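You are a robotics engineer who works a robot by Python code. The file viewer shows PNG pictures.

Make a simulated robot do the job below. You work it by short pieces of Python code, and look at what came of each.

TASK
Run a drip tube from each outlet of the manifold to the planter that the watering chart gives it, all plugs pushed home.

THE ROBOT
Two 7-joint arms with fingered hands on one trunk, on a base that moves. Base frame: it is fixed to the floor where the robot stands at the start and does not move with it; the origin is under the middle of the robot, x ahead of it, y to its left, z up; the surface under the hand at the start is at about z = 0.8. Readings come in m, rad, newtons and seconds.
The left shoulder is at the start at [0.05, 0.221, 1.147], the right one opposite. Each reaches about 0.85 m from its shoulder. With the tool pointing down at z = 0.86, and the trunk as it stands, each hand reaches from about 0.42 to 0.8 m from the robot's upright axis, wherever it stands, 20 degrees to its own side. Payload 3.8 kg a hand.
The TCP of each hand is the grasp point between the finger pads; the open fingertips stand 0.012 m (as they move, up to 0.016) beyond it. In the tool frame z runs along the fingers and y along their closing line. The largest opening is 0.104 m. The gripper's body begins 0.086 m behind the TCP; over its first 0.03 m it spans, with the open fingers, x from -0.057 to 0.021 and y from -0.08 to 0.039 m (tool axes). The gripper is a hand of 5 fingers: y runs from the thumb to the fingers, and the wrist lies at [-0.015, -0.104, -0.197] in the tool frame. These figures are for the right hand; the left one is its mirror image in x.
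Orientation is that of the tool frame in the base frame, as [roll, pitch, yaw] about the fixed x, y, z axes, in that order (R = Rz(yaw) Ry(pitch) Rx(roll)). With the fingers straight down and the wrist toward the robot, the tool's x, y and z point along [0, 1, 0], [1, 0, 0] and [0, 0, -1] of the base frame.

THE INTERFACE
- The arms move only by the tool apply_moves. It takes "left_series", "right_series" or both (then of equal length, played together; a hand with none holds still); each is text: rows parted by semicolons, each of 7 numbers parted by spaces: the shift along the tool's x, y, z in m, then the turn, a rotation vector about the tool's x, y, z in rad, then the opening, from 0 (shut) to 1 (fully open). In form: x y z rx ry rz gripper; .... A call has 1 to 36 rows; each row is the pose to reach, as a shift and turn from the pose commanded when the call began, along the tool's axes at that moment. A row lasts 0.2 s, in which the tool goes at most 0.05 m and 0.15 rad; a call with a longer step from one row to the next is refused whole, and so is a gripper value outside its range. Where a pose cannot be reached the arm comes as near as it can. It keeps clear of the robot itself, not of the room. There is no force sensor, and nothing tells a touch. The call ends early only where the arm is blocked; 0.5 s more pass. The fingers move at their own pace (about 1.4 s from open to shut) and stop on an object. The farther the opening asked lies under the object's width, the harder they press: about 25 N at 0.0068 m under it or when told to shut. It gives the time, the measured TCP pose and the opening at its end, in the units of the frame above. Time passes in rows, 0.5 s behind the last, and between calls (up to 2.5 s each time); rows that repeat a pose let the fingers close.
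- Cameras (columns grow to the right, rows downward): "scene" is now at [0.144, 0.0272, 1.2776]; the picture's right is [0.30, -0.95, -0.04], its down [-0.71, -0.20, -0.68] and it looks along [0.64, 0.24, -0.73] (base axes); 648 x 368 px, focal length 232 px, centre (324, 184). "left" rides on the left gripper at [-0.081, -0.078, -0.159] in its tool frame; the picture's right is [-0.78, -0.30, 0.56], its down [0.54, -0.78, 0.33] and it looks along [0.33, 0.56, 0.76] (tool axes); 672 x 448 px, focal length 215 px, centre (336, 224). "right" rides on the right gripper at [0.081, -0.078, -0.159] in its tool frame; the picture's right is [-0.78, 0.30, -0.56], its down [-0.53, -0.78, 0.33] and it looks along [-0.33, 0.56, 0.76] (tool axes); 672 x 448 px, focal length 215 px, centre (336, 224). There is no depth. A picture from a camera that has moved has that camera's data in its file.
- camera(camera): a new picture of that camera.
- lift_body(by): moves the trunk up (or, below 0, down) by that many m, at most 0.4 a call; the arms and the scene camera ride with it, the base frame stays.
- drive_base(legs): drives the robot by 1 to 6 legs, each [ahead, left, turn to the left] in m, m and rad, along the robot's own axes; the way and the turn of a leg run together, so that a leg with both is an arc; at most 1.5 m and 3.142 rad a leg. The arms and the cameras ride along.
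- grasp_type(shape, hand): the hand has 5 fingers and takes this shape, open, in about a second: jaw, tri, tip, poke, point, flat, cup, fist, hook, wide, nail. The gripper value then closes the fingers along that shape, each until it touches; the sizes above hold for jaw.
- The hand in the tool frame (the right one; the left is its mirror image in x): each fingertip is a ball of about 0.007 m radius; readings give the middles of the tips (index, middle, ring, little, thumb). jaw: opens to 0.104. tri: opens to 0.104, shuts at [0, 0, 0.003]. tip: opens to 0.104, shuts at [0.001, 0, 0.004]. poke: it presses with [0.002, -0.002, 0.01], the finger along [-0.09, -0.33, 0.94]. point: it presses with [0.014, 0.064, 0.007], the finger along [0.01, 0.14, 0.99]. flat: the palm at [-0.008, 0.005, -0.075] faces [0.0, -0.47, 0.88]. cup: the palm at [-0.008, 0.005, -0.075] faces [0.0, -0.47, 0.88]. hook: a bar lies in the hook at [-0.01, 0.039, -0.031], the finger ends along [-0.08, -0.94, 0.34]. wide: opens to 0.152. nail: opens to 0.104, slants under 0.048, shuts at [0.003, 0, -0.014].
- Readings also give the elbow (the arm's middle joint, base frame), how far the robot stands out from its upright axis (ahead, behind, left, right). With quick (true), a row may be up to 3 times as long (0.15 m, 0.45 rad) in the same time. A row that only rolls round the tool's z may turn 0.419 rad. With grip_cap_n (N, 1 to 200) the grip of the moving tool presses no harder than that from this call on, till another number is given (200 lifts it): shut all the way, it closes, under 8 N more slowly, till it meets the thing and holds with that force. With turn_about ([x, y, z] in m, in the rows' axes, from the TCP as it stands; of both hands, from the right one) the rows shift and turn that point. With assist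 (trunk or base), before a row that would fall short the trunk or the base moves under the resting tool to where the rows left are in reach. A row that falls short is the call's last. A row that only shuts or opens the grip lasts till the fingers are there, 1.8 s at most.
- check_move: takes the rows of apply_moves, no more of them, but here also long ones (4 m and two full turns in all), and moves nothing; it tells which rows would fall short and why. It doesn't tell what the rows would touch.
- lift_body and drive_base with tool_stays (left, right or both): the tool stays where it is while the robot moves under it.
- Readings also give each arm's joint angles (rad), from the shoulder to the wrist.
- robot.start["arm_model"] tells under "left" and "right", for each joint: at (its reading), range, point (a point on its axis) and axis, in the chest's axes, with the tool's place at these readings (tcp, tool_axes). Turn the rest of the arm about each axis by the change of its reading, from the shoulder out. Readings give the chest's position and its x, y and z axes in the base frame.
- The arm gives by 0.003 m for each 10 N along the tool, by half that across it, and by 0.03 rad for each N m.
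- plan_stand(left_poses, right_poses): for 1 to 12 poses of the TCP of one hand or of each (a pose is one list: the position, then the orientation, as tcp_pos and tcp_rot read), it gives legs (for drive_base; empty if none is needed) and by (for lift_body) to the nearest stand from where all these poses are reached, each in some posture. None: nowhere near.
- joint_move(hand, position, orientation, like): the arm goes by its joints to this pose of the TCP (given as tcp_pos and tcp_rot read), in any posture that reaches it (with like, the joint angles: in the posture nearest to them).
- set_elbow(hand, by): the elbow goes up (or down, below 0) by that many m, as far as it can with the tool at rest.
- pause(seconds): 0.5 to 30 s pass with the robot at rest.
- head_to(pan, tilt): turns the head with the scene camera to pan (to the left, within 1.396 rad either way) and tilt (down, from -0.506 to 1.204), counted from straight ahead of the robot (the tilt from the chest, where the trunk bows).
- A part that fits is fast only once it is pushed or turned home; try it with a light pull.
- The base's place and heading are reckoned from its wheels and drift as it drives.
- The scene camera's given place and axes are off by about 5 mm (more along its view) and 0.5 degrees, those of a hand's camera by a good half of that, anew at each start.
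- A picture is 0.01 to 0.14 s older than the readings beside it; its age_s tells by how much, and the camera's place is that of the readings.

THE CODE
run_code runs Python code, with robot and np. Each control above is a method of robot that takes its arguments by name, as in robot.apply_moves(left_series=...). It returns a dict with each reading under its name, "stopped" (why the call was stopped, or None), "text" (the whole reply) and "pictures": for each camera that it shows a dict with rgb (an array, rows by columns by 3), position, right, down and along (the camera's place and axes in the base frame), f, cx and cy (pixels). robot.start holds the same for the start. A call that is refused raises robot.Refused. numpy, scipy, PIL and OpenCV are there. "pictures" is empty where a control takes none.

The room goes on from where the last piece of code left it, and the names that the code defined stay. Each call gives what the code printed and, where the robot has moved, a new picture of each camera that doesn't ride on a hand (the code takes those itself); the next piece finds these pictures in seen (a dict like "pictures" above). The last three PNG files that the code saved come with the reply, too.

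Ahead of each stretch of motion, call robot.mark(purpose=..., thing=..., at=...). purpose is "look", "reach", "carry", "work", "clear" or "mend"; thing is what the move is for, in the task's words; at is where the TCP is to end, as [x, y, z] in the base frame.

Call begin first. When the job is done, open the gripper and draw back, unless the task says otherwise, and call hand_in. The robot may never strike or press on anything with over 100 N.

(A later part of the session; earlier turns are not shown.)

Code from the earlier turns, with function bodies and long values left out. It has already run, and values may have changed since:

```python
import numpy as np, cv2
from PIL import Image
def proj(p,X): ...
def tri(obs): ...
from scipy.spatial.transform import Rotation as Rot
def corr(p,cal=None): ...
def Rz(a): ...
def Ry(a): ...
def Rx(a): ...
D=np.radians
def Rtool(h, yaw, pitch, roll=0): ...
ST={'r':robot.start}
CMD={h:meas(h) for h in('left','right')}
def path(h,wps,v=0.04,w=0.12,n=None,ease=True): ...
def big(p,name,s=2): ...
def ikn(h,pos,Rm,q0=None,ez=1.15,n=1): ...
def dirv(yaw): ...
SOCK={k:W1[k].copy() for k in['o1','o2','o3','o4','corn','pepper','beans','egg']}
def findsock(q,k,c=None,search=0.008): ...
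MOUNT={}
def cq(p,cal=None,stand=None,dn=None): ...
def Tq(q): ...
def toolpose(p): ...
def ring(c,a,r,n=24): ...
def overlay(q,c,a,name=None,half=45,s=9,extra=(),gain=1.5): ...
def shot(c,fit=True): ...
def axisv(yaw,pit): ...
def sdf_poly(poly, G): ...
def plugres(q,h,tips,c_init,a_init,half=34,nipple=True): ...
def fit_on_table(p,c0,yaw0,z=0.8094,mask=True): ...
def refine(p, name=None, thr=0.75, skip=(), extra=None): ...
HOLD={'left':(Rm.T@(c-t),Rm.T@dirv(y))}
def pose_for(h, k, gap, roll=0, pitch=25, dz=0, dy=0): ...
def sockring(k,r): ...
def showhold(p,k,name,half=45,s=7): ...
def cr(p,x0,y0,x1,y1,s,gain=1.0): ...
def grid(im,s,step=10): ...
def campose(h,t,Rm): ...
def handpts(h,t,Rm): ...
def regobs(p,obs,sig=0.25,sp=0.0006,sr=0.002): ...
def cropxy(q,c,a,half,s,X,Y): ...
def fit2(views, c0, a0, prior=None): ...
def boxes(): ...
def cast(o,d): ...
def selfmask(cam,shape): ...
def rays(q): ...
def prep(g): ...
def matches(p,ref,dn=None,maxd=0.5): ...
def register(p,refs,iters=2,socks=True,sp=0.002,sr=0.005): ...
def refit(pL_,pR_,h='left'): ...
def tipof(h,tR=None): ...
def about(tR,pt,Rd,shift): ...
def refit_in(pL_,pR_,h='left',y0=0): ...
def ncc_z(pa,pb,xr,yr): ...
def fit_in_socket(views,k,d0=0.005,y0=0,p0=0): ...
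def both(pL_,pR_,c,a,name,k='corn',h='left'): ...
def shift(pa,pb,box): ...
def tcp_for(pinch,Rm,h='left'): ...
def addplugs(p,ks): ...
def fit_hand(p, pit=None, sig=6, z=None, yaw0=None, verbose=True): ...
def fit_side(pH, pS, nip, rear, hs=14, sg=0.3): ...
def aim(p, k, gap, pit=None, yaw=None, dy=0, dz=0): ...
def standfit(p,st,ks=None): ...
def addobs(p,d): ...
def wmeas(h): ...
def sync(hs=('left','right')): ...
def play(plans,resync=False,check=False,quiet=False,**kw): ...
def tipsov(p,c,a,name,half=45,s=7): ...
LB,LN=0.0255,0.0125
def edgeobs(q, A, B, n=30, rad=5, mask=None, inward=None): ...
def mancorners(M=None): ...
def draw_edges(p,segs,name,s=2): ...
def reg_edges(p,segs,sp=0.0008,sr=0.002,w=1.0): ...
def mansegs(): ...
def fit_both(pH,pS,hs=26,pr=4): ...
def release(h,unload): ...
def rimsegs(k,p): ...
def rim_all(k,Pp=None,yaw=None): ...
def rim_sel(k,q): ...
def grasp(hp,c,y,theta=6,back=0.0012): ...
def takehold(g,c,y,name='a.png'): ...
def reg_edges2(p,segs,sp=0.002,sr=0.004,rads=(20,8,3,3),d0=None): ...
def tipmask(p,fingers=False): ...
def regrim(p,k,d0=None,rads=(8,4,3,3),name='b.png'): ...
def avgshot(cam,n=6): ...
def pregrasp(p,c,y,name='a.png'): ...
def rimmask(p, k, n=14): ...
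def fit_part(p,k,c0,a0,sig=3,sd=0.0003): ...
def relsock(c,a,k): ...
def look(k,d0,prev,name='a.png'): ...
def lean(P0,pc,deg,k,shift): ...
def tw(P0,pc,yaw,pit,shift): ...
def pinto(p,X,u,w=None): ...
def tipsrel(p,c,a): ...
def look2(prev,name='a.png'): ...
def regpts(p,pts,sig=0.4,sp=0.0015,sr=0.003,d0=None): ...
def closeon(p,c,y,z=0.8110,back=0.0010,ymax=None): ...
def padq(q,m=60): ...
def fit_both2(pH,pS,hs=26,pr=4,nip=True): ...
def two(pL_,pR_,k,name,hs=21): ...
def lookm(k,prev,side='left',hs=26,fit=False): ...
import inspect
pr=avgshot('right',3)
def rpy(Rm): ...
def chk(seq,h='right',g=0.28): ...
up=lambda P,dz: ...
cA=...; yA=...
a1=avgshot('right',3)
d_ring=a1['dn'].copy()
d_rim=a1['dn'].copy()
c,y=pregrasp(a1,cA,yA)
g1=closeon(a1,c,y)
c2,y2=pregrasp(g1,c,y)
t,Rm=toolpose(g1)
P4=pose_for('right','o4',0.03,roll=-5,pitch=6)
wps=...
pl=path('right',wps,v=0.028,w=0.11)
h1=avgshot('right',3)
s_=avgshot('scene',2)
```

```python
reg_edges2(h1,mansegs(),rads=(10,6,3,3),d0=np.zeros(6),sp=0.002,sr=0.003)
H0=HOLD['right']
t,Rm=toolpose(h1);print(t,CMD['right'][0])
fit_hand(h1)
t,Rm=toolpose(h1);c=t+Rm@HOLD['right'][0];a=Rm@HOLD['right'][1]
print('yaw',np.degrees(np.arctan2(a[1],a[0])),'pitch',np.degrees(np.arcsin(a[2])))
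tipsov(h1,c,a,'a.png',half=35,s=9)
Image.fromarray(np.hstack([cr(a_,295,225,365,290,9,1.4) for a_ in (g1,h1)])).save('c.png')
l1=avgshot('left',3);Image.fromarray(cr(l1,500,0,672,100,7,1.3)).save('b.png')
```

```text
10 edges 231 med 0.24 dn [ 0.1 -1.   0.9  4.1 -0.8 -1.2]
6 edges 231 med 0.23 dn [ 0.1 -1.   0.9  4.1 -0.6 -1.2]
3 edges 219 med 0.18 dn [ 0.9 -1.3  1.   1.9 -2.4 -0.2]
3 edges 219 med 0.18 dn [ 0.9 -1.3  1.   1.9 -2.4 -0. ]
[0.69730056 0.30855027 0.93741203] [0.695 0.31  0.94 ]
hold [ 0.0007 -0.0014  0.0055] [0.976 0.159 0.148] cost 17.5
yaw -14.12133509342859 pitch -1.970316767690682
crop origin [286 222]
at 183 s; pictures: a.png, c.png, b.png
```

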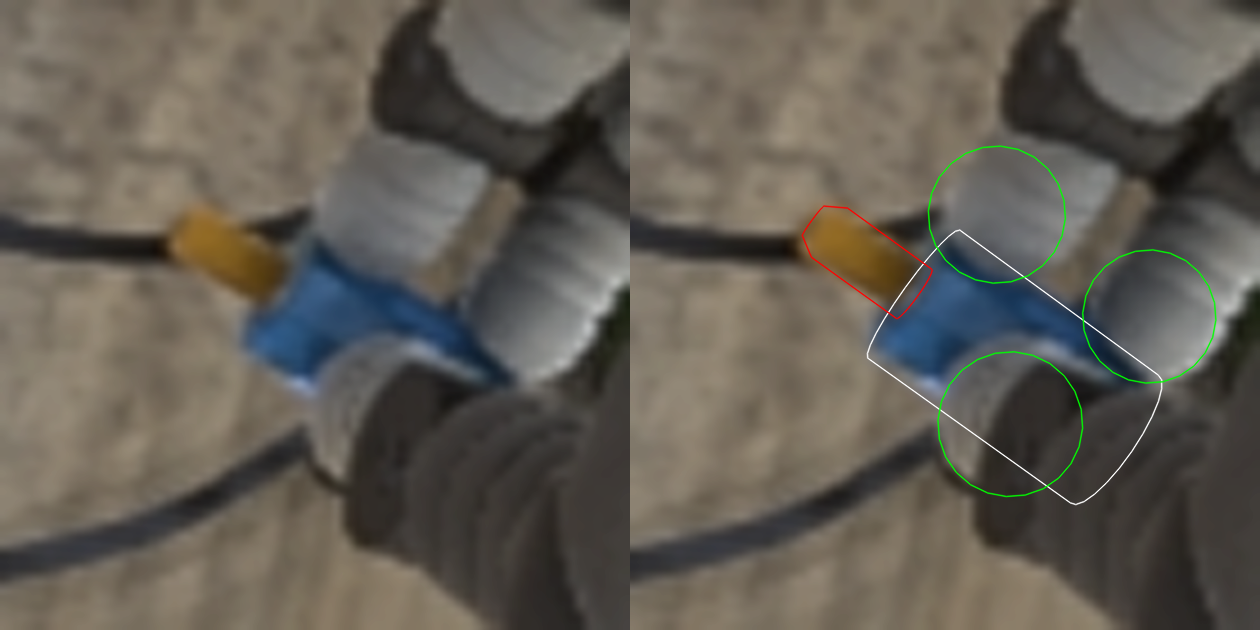

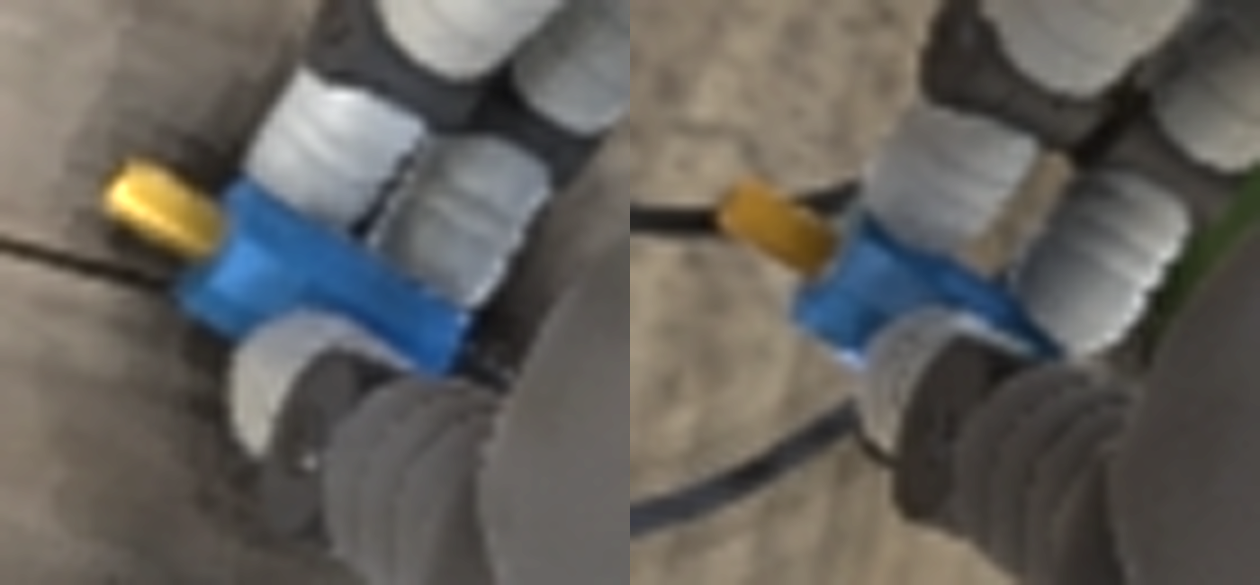

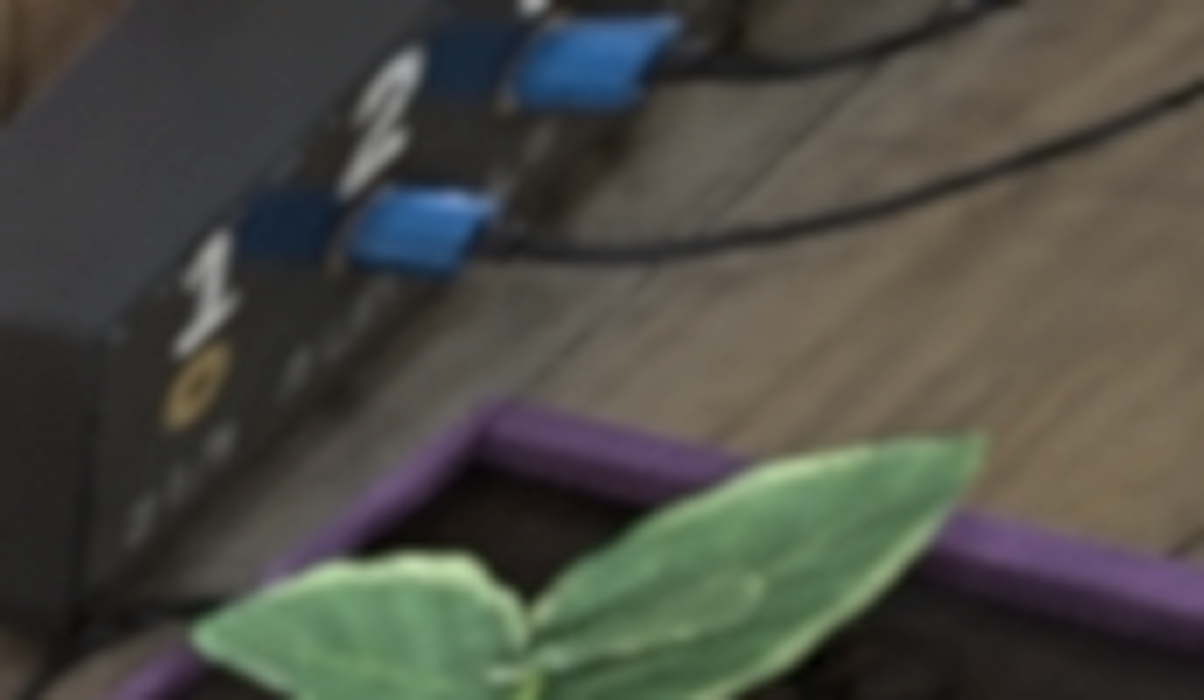

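```python
s_=avgshot('scene',6);refine(s_)
Hh=HOLD['right']
q=cq(s_)
t,Rm=toolpose(h1);cam=cq(h1)['position']
ims=[]
for dz in (0,0.003,0.006):
    c=t+Rm@Hh[0];d=c-cam;d/=np.linalg.norm(d);c=c+d*dz;a=Rm@Hh[1]
    tp=np.array(h1['st']['right_fingertips'])
    ims.append(overlay(q,c,a,half=14,s=20,gain=1.6,extra=[(ring(t+Rm@tp[i],q['along'],0.007),(0,255,0)) for i in(0,1,4)]))
    print(dz,(Rm.T@(c-t)).round(4))
Image.fromarray(np.vstack([np.hstack([ims[0][:,:560],ims[0][:,560:]]),np.hstack([ims[1][:,560:],ims[2][:,560:]])])).save('a.png')
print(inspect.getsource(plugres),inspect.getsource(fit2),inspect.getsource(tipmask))
```

```text
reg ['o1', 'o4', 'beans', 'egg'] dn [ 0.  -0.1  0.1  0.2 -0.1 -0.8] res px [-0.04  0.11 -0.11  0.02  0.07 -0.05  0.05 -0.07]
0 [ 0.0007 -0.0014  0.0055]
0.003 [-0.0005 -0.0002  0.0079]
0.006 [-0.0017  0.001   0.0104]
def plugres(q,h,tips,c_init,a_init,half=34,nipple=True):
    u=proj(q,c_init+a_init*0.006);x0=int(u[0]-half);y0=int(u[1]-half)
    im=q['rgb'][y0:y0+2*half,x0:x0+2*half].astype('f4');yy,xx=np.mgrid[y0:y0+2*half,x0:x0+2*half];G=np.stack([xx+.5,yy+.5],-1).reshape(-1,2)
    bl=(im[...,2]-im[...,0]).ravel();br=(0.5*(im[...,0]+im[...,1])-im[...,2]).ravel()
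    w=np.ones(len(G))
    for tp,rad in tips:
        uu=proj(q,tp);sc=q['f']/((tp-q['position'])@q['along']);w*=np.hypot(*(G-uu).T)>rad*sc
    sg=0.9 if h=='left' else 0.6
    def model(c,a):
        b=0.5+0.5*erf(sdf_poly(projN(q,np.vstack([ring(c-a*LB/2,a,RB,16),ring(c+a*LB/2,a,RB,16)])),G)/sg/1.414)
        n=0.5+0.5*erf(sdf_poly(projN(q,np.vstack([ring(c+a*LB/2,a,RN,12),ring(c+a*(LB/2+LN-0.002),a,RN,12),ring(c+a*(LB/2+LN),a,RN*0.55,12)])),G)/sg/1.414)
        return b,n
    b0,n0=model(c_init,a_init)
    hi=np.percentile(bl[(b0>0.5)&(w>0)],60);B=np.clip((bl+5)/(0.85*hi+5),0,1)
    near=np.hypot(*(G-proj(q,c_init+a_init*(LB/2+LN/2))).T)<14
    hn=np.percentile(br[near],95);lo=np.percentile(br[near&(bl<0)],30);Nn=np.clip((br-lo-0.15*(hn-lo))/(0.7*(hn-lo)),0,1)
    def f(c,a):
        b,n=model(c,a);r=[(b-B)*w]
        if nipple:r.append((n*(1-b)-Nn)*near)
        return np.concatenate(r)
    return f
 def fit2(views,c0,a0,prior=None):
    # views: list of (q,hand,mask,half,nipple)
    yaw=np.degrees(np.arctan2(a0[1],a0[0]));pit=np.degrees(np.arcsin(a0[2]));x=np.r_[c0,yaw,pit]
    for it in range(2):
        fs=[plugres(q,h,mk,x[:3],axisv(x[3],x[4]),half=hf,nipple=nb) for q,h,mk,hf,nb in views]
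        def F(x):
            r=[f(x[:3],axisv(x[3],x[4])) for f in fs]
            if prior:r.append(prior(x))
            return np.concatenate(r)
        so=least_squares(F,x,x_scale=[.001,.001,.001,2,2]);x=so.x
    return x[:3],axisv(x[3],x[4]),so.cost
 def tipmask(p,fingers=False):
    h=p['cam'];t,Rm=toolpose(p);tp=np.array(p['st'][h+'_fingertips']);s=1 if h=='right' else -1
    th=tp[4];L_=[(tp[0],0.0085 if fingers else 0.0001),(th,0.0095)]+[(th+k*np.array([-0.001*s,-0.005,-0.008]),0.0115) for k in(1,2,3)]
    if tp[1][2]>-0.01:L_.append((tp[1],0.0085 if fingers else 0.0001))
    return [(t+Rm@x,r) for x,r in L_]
at 183 s; pictures: a.png
```

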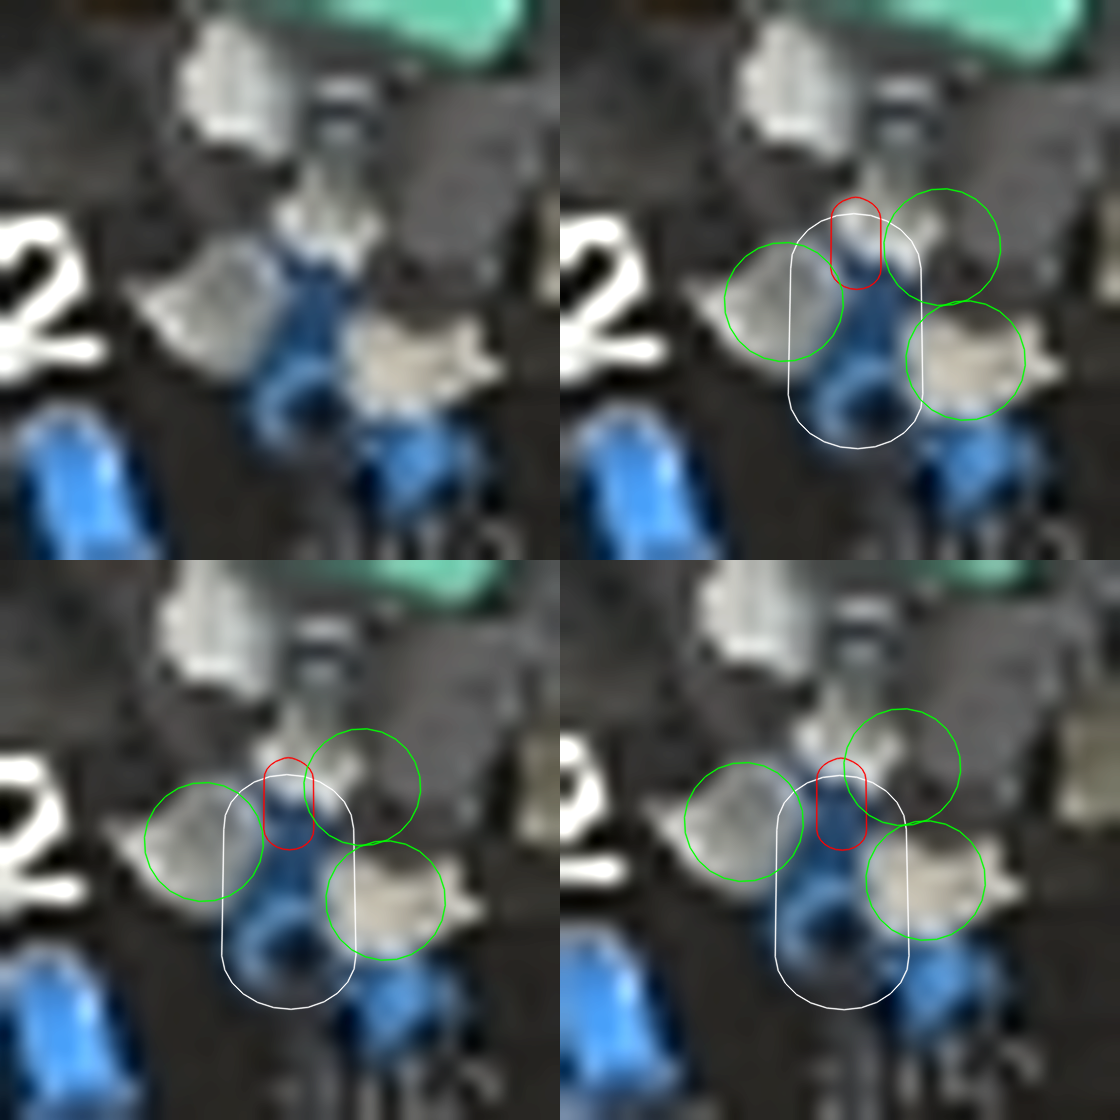

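```python
c=t+Rm@Hh[0];d=c-cam;d/=np.linalg.norm(d);HOLD['right']=(Rm.T@(c+d*0.002-t),Hh[1])
def camat(h,P):
    m,M=Tq(corr(MOUNT[h]));C=P[1]@M;return dict(position=P[0]+P[1]@m,right=C[:,0],down=C[:,1],along=C[:,2],f=215,cx=336,cy=224)
tl,Rl=CMD['left']
for sh,rx,ry in [((0,0,0),0,0),((0,-0.08,0),-12,0),((0,-0.1,0),-15,0),((0.05,-0.12,0),-15,0),((0.08,-0.12,-0.03),-18,0),((0.1,-0.12,-0.03),-15,8)]:
    P=(tl+sh,Ry(D(ry))@Rx(D(rx))@Rl);q=camat('left',P)
    print(sh,rx,ry,q['position'].round(3),'o4',proj(q,SOCK['o4']).round(),'egg',proj(q,SOCK['egg']).round(),'px/mm',round(0.215/((SOCK['o4']-q['position'])@q['along']),2),chk([P],'left',0.3).split('\n')[0][:150])
```

```text
(0, 0, 0) 0 0 [0.483 0.773 1.267] o4 [601. -15.] egg [607. 167.] px/mm 0.56 every row is in reach
(0, -0.08, 0) -12 0 [0.483 0.726 1.276] o4 [523.  96.] egg [517. 243.] px/mm 0.44 every row is in reach
(0, -0.1, 0) -15 0 [0.483 0.715 1.278] o4 [508. 116.] egg [499. 257.] px/mm 0.42 every row is in reach
(0.05, -0.12, 0) -15 0 [0.533 0.695 1.278] o4 [522. 128.] egg [518. 288.] px/mm 0.44 every row is in reach
(0.08, -0.12, -0.03) -18 0 [0.563 0.704 1.249] o4 [532. 135.] egg [537. 307.] px/mm 0.46 every row is in reach
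(0.1, -0.12, -0.03) -15 8 [0.607 0.695 1.259] o4 [539. 112.] egg [534. 296.] px/mm 0.49 every row is in reach
at 183 s; pictures: scene
```

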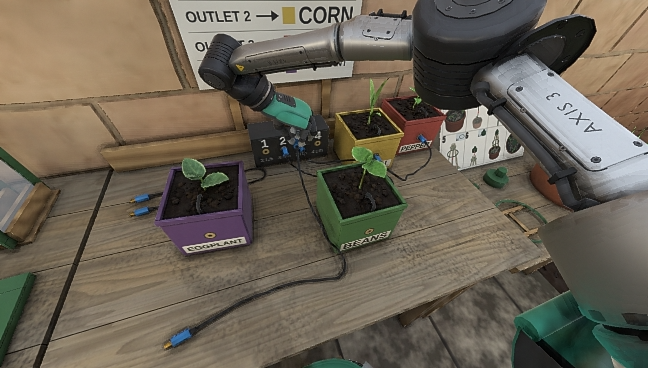

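```python
mL,ML=Tq(corr(MOUNT['left']))
for cam_,rx,ry,rz in [((0.66,0.66,1.17),-12,10,0),((0.66,0.66,1.17),-15,15,0),((0.68,0.66,1.17),-15,20,0),((0.68,0.68,1.17),-12,20,0),((0.68,0.66,1.15),-18,20,0),((0.68,0.66,1.17),-20,10,0),((0.68,0.66,1.17),-10,10,-10)]:
    Rm_=Rz(D(rz))@Ry(D(ry))@Rx(D(rx))@Rl;P=(np.array(cam_)-Rm_@mL,Rm_);q=camat('left',P)
    print(cam_,rx,ry,rz,'tcp',P[0].round(3),'wrist',(P[0]+Rm_@[0.015,-0.104,-0.197]).round(2),'o4',proj(q,SOCK['o4']).round(),'o1',proj(q,SOCK['o1']).round(),'px/mm',round(0.215/((SOCK['o4']-q['position'])@q['along']),2),chk([P],'left',0.3).split('\n')[0][:200])
print(ST['r']['left_joint angles'],ST['r']['left_elbow'])
```

```text
(0.66, 0.66, 1.17) -12 10 0 tcp [0.719 0.689 0.992] wrist [0.66 0.77 1.19] o4 [595.  64.] o1 [511. 127.] px/mm 0.68 every row is in reach
(0.66, 0.66, 1.17) -15 15 0 tcp [0.703 0.681 0.986] wrist [0.66 0.77 1.19] o4 [566.  71.] o1 [489. 127.] px/mm 0.64 every row is in reach
(0.68, 0.66, 1.17) -15 20 0 tcp [0.707 0.681 0.983] wrist [0.68 0.77 1.19] o4 [567.  63.] o1 [488. 119.] px/mm 0.65 every row is in reach
(0.68, 0.68, 1.17) -12 20 0 tcp [0.708 0.709 0.984] wrist [0.68 0.79 1.19] o4 [594.  32.] o1 [508.  97.] px/mm 0.69 every row is in reach
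(0.68, 0.66, 1.15) -18 20 0 tcp [0.707 0.672 0.962] wrist [0.68 0.77 1.16] o4 [564.  71.] o1 [485. 123.] px/mm 0.65 every row is in reach
(0.68, 0.66, 1.17) -20 10 0 tcp [0.739 0.666 0.99 ] wrist [0.67 0.77 1.18] o4 [566. 123.] o1 [494. 170.] px/mm 0.61 every row is in reach
(0.68, 0.66, 1.17) -10 10 -10 tcp [0.745 0.684 0.993] wrist [0.7  0.77 1.2 ] o4 [555.  47.] o1 [490. 118.] px/mm 0.65 left hand would fall short: row 1 (row 1: joint 7 at its end (1 is at the shoulder); short by 0.072 m and 0.087 rad; another posture of the arm reaches the last pose; with assist the robot looks for a
[2.243, 1.545, -1.627, 1.873, -1.487, 1.381, -3.009] [0.194, 0.9547, 1.1625]
at 183 s; pictures: scene
```

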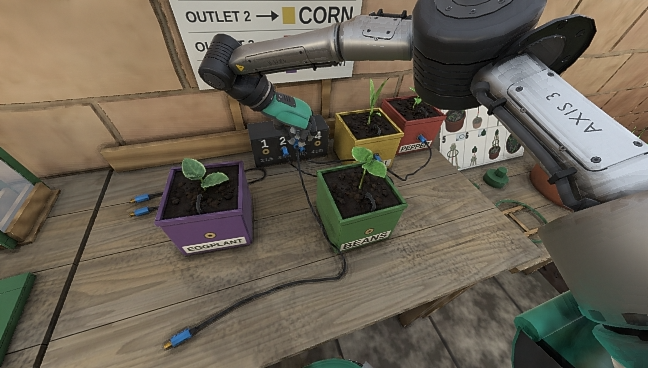

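```python
Rm_=Ry(D(15))@Rx(D(-15))@Rl;PLv=(np.array([0.68,0.66,1.17])-Rm_@mL,Rm_);PL0=(tl.copy(),Rl.copy())
CMD['right']=toolpose(h1)
P4=pose_for('right','o4',0.018,roll=-3,pitch=6);print(P4[0],np.degrees(Rot.from_matrix(P4[1]).as_euler('xyz')))
robot.mark(purpose="carry",thing="plug of the front tube to outlet 4",at=list(P4[0]))
pr_=path('right',[(P4[0]+[-0.014,0.016,0.035],P4[1],0),(P4[0],P4[1],0)],v=0.018,w=0.08)
pl2=path('left',[(PLv[0],PLv[1],0.3)],n=len(pr_))
play({'right':pr_,'left':pl2},check=True)
h2=avgshot('right',2);h2=avgshot('right',3);reg_edges2(h2,mansegs(),rads=(8,4,3),d0=h1['dn'].copy(),sp=0.0015,sr=0.002);draw_edges(h2,mansegs(),'b.png')
l2=avgshot('left',4);big(l2,'c.png');refine(l2)
two(h2,l2,'o4','a.png',hs=26)
```

```text
[0.73395918 0.22642548 0.86226541] [176.79923279  -8.09344633   9.63170087]
right 9 rows; err mm [-2.8  1.4 -0.2] deg [ 0.05  0.49 -0.29]
right t 185.3 stopped None pos [0.7342 0.233  0.8621] gap 0.0001 elbow [0.4491, 0.1485, 1.1905] q [1.927, 0.342, -2.22, 1.288, -1.799, 1.487, -0.712]
   tips [[0.0085, 0.0055, 0.0049], [-0.0094, 0.0043, 0.004], [-0.0249, -0.0078, -0.056], [-0.0359, -0.0086, -0.0619], [-0.0006, -0.004, 0.0039]] chest [0.125, 0.4415, 1.1524] base [0.1126, 0.4406, 0.006]
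left 9 rows; err mm [ 1.5 -0.4 -0.9] deg [ 0.08 -0.23 -0.11]
left t 185.3 stopped None pos [0.7282 0.6855 0.9854] gap 0.0331 elbow [0.3639, 0.8716, 1.1753] q [1.873, 0.888, -1.705, 1.299, -1.285, 1.096, -2.875]
   tips [[-0.0007, 0.0239, 0.0041], [0.0096, -0.0043, -0.0468], [0.0244, -0.0071, -0.0562], [0.0361, -0.0083, -0.0619], [0.0005, -0.0231, 0.004]] chest [0.125, 0.4415, 1.1524] base [0.1126, 0.4406, 0.006]
8 edges 140 med 0.34 dn [ 1.8  0.5  0.8  2.2 -2.5 -2.5]
4 edges 139 med 0.22 dn [ 1.8  1.   0.3  3.  -1.3 -0.7]
3 edges 131 med 0.18 dn [ 1.8  1.   0.1  2.2 -0.6 -0.3]
reg: no sockets
tip rel socket mm: along -21.4 left 1.9 up 0.6 yaw -0.3 pitch -0.2
at 186 s; pictures: scene, b.png, c.png, a.png
```

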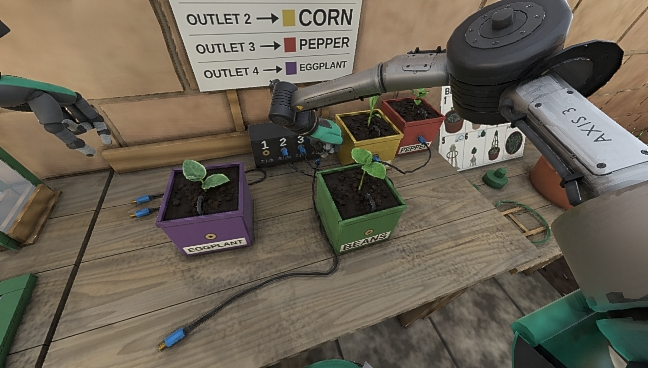

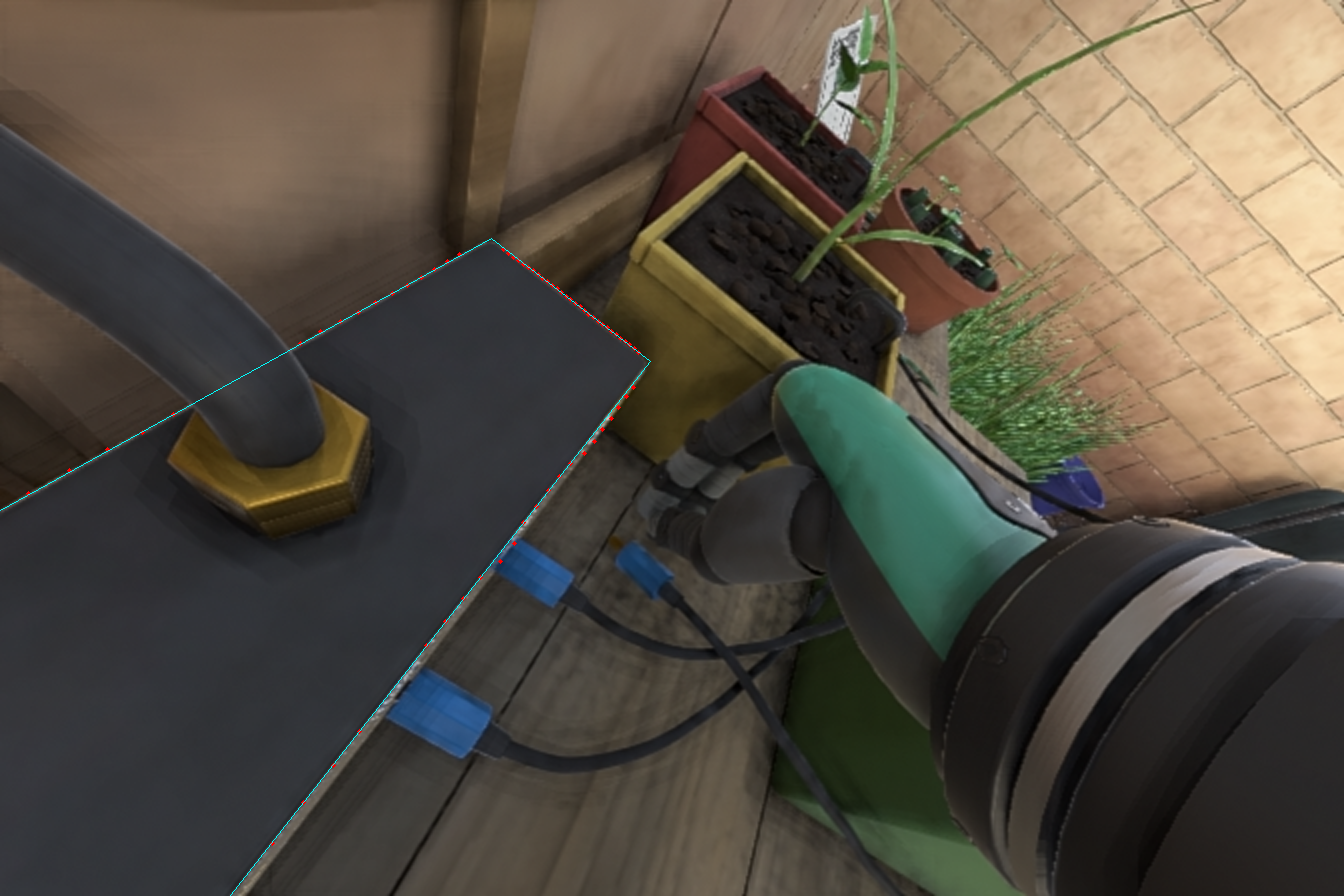

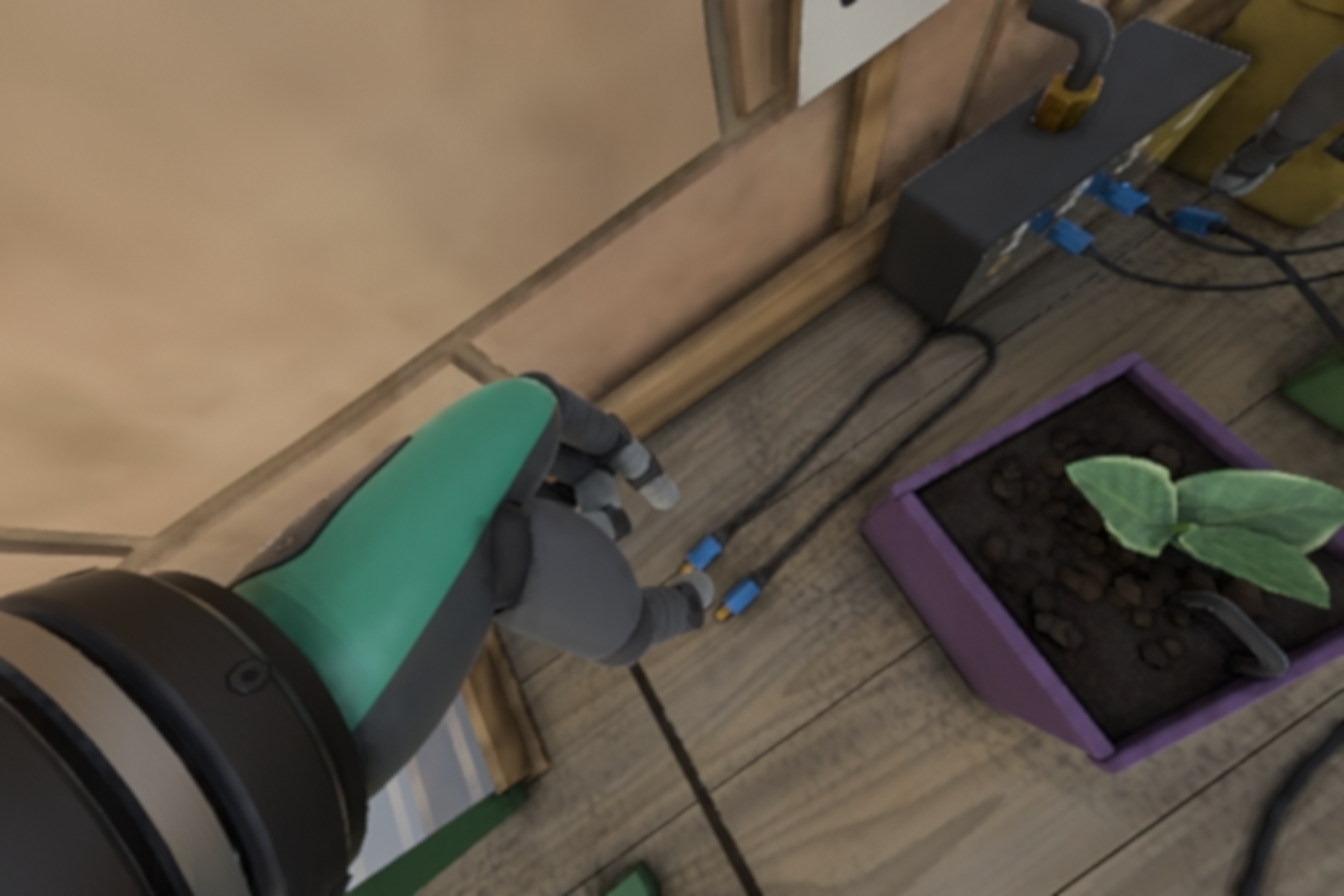

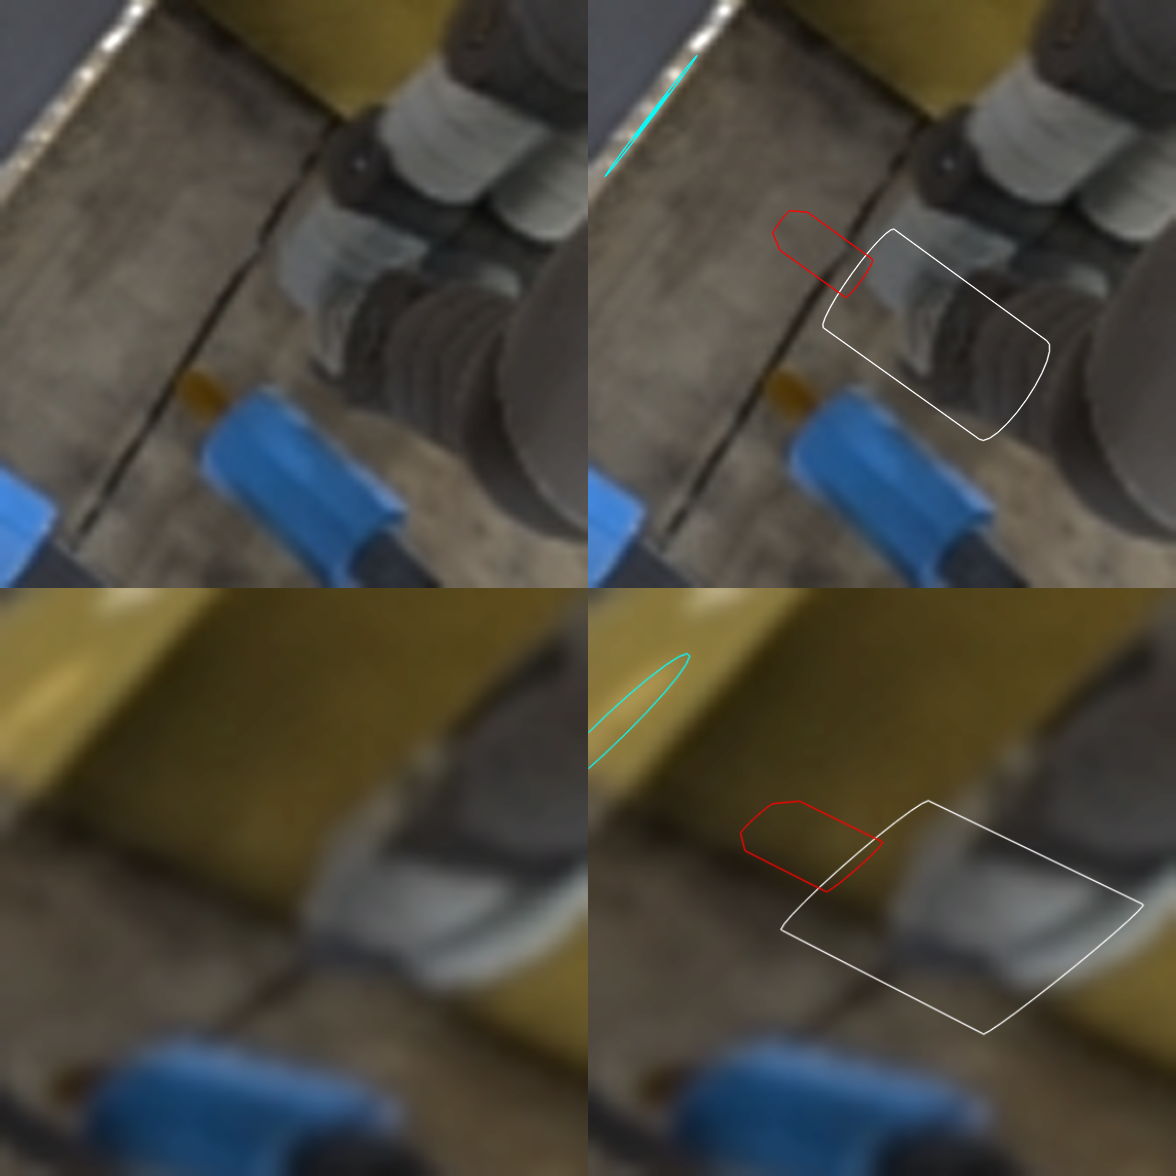

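```python
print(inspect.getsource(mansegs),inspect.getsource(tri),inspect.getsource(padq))
reg_edges2(l2,mansegs(),rads=(8,4,3),d0=np.zeros(6),sp=0.0015,sr=0.003);draw_edges(l2,mansegs(),'b.png')
s2=avgshot('scene',5);refine(s2)
Image.fromarray(np.hstack([cr(h2,290,250,370,330,8,1.6),cr(l2,570,80,650,160,8,1.6)])).save('a.png')
Image.fromarray(cr(s2,280,125,360,195,12,1.6)).save('c.png')
```

```text
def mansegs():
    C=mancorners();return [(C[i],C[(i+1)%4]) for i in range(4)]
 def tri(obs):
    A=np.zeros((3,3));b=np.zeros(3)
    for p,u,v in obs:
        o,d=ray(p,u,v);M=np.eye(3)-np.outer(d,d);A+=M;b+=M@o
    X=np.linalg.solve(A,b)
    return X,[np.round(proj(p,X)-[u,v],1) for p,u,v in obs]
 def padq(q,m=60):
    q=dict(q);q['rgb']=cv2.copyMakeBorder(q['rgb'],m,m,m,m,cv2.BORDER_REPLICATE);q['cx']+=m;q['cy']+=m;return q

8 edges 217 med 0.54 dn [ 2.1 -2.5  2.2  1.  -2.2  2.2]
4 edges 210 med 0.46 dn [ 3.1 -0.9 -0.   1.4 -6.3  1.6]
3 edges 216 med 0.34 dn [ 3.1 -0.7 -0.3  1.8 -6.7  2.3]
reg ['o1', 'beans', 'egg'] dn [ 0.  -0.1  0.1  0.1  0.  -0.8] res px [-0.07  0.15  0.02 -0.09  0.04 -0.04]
at 186 s; pictures: b.png, a.png, c.png
```

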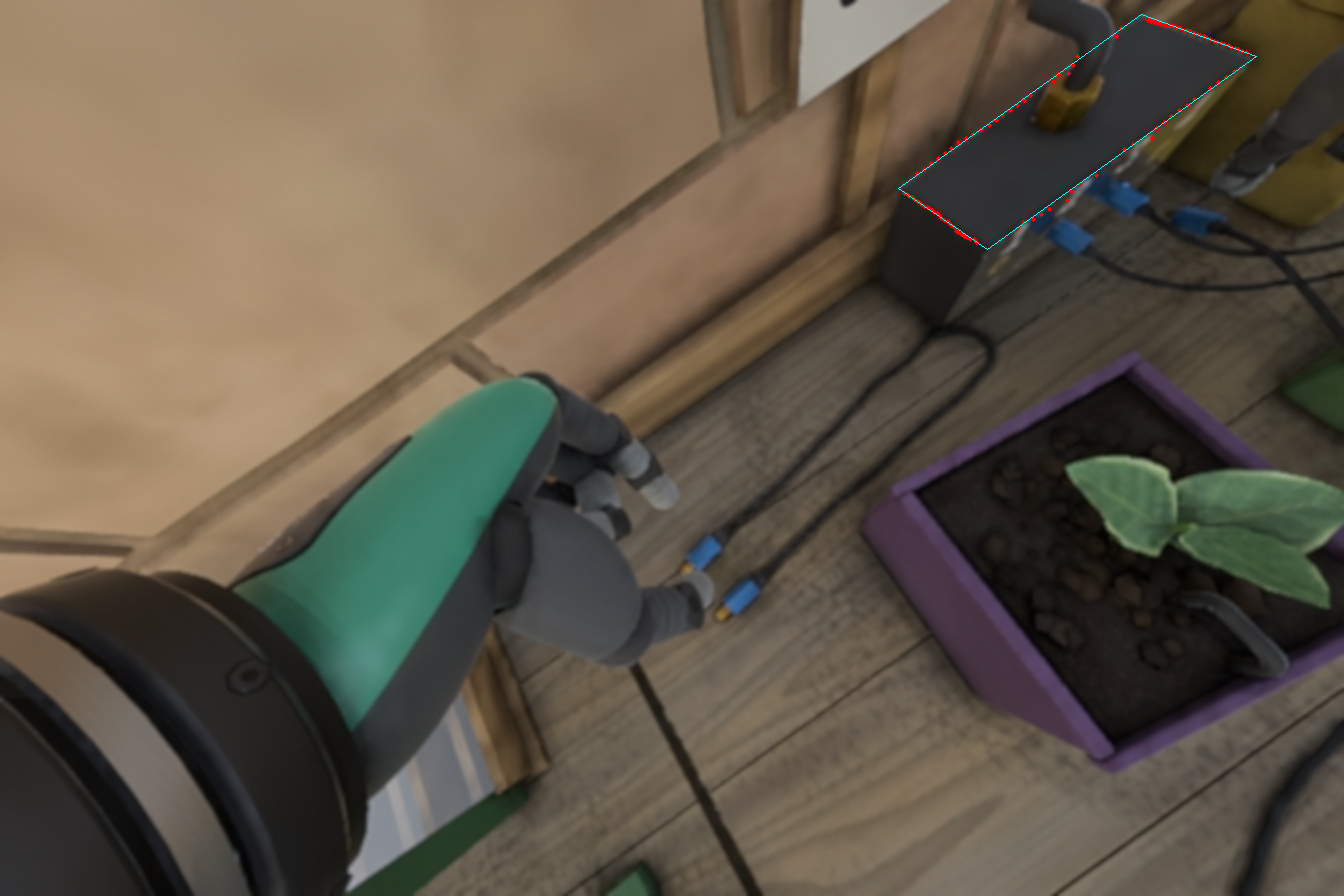

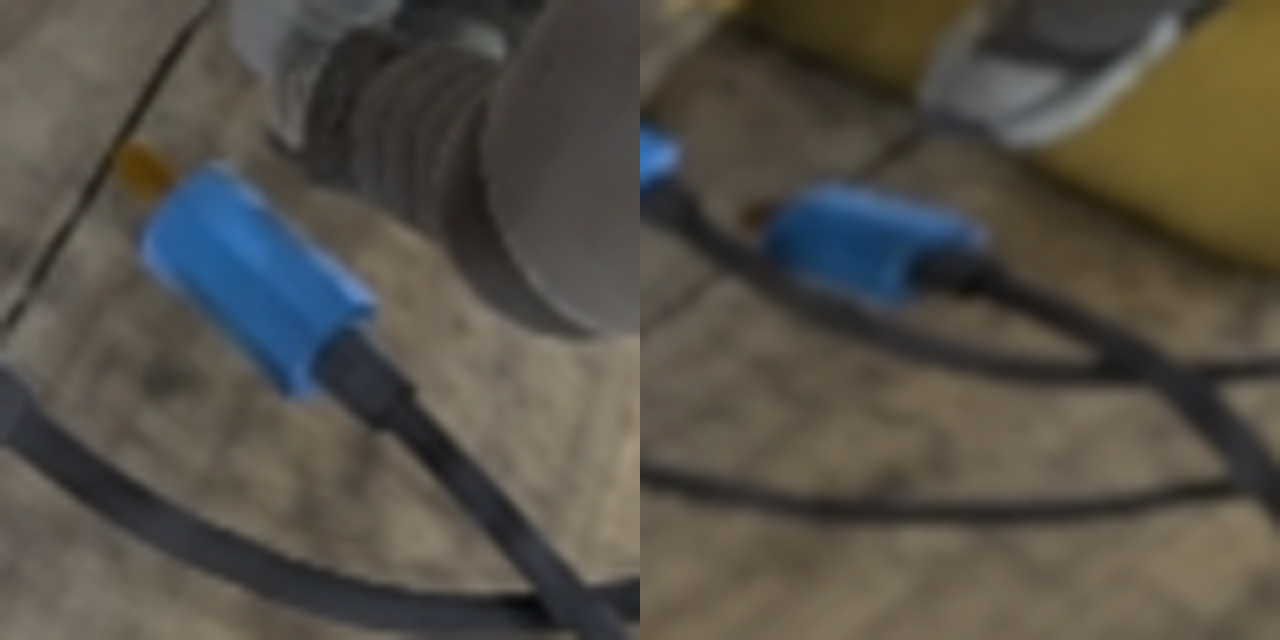

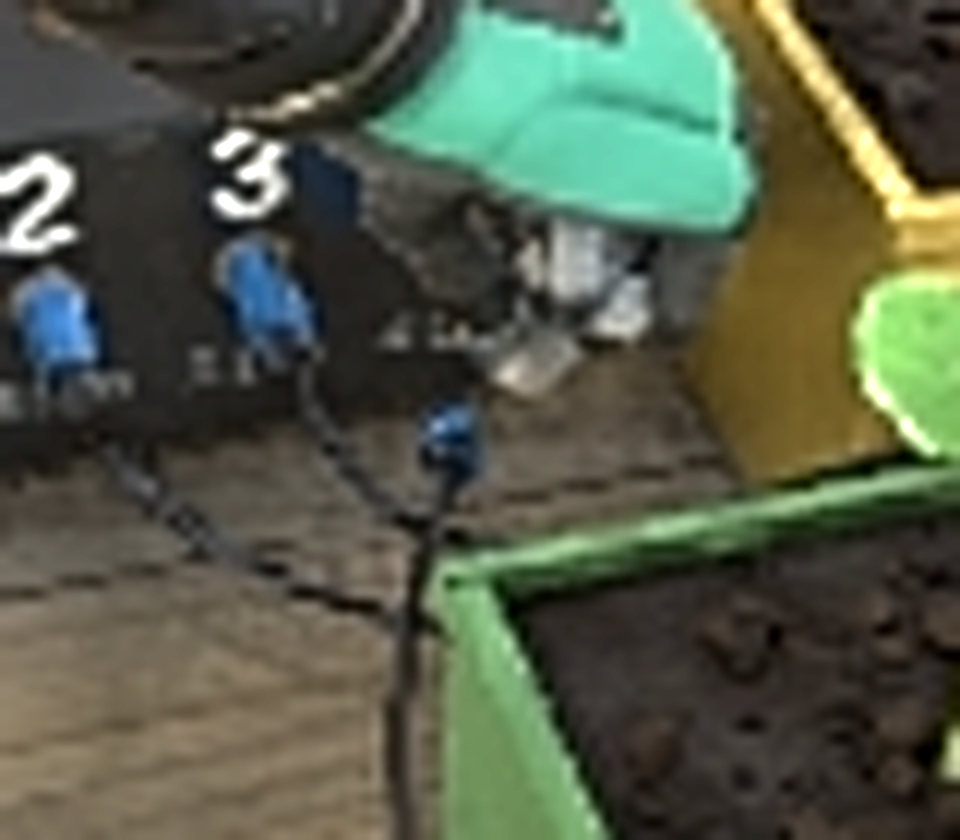

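```python
qh,ql,qs=cq(h2),cq(l2),cq(s2)
# rear-face centre / nipple tip
R_,e=tri([(qh,290+340/8,250+352/8),(ql,570+(935-640)/8,80+265/8),(qs,280+452/12,125+455/12)]);print('rear',R_.round(4),e)
T_,e=tri([(qh,290+125/8,250+150/8),(ql,570+(745-640)/8,80+215/8)]);print('tip',T_.round(4),e,np.linalg.norm(T_-R_))
a=(T_-R_)/np.linalg.norm(T_-R_);c=R_+a*LB/2
cF,aF,cost=fit2([(qh,'right',[],24,False),(padq(ql),'left',[],22,False),(qs,'scene',[],7,False)],c,a)
print(cF.round(4),'yaw',np.degrees(np.arctan2(aF[1],aF[0])),'pitch',np.degrees(np.arcsin(aF[2])),cost,'tip',(cF+aF*(LB/2+LN)).round(4))
Image.fromarray(np.vstack([overlay(qh,cF,aF,half=30,s=8),overlay(ql,cF,aF,half=30,s=8),overlay(qs,cF,aF,half=12,s=20)])).save('a.png')
X,e=tri([(qh,290+560/8,250+612/8),(ql,570+(1160-640)/8,80+372/8),(qs,280+432/12,125+530/12)]);print('crossing',X.round(4),e)
```

```text
rear [0.7118 0.2471 0.8447] [array([-0.5,  0.2]), array([ 0.6, -0.3]), array([0. , 0.1])]
tip [0.7422 0.2324 0.8248] [array([-0.3, -0. ]), array([ 0.3, -0. ])] 0.039150731918576195
[0.7227 0.2419 0.8377] yaw -14.188880127375096 pitch -16.71420223201924 38.13714121735942 tip [0.7461 0.236  0.8305]
crossing [0.6783 0.2616 0.8557] [array([1.8, 1.6]), array([-2.7, -0.1]), array([ 0.5, -0. ])]
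at 186 s; pictures: a.png
```

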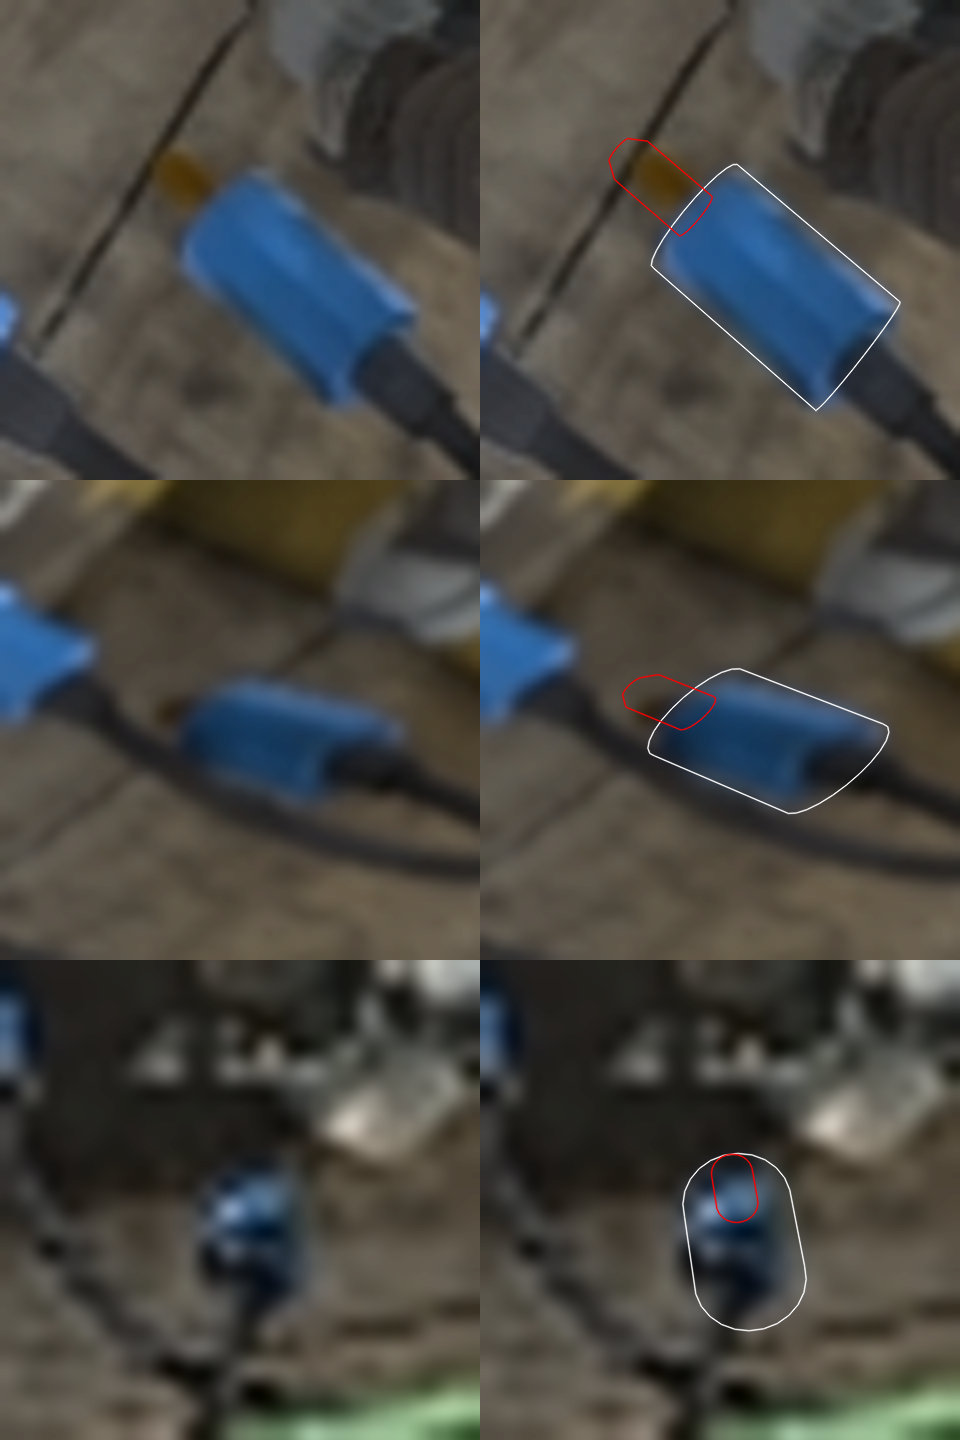

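```python
aP=(T_-R_)/np.linalg.norm(T_-R_);cP=R_+aP*LB/2;print(cP,np.degrees(np.arctan2(aP[1],aP[0])),np.degrees(np.arcsin(aP[2])))
Image.fromarray(np.vstack([overlay(qh,cP,aP,half=30,s=8),overlay(ql,cP,aP,half=30,s=8),overlay(qs,cP,aP,half=12,s=20)])).save('a.png')
# inlet pipe end and chart corner (wall)
X,e=tri([(cq(h1),195/2,262/2),(ql,1040/2,8/2),(cq(pr),370/2,280/2)]);print('pipe end',X.round(3),e)
X,e=tri([(ql,800/2,105/2),(qs,200,91)]);print('chart corner',X.round(3),e)
mR,MR=Tq(corr(MOUNT['right']))
def toolfor(a,theta,roll,yaw=None):
    y=np.degrees(np.arctan2(a[1],a[0])) if yaw is None else yaw;p=np.degrees(np.arcsin(a[2]))
    return Rz(D(y))@Ry(-D(p))@Rtool('right',0,theta,roll)
for th,ro,yw in [(10,12,-22),(17,12,-22),(22,12,-20),(25,10,-18),(22,18,-20)]:
    Rg=toolfor(aP,th,ro,yw);tg=cP-Rg@[0.0005,0.001,0.001]
    q,e,el,wr=ikn('right',tg,Rg,ez=1.19)
    print(th,ro,yw,'cam',(tg+Rg@mR).round(3),'wrist',wr.round(3),'knuckle',(tg+Rg@[0.02,0.048,-0.06]).round(3),'thumb',(tg+Rg@[0,-0.034,-0.01]).round(3),q.round(2),round(e,4))
print('now cam',qh['position'])
```

```text
[0.7217412  0.24231083 0.83820421] -25.737491755279002 -30.522823795471847
pipe end [0.873 0.303 0.952] [array([3.2, 4.2]), array([-0.5, -2.1]), array([ 0.7, -0.2])]
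chart corner [0.863 0.5   1.004] [array([-0. ,  0.4]), array([ 0. , -0.1])]
10 12 -22 cam [0.866 0.232 0.971] wrist [0.779 0.275 1.051] knuckle [0.731 0.175 0.879] thumb [0.74  0.269 0.855] [ 1.6   0.01 -2.07  0.19 -1.3   1.87 -1.07] 0.0172
17 12 -22 cam [0.851 0.237 0.986] wrist [0.778 0.287 1.051] knuckle [0.725 0.177 0.883] thumb [0.739 0.27  0.855] [ 1.59 -0.   -1.93  0.2  -1.48  1.84 -0.99] 0.0036
22 12 -20 cam [0.839 0.245 0.995] wrist [0.766 0.296 1.052] knuckle [0.723 0.179 0.886] thumb [0.737 0.271 0.855] [ 1.77  0.09 -2.39  0.56 -1.05  1.66 -0.83] 0.0
25 10 -18 cam [0.833 0.258 0.999] wrist [0.755 0.309 1.05 ] knuckle [0.724 0.181 0.889] thumb [0.735 0.272 0.854] [ 1.82  0.11 -2.39  0.69 -1.11  1.61 -0.77] 0.0
22 18 -20 cam [0.834 0.226 0.998] wrist [0.762 0.276 1.057] knuckle [0.718 0.175 0.88 ] thumb [0.738 0.269 0.858] [ 1.82  0.17 -2.37  0.67 -1.    1.58 -0.78] 0.0
now cam [0.77390762 0.32610682 1.02636643]
at 186 s; pictures: a.png
```

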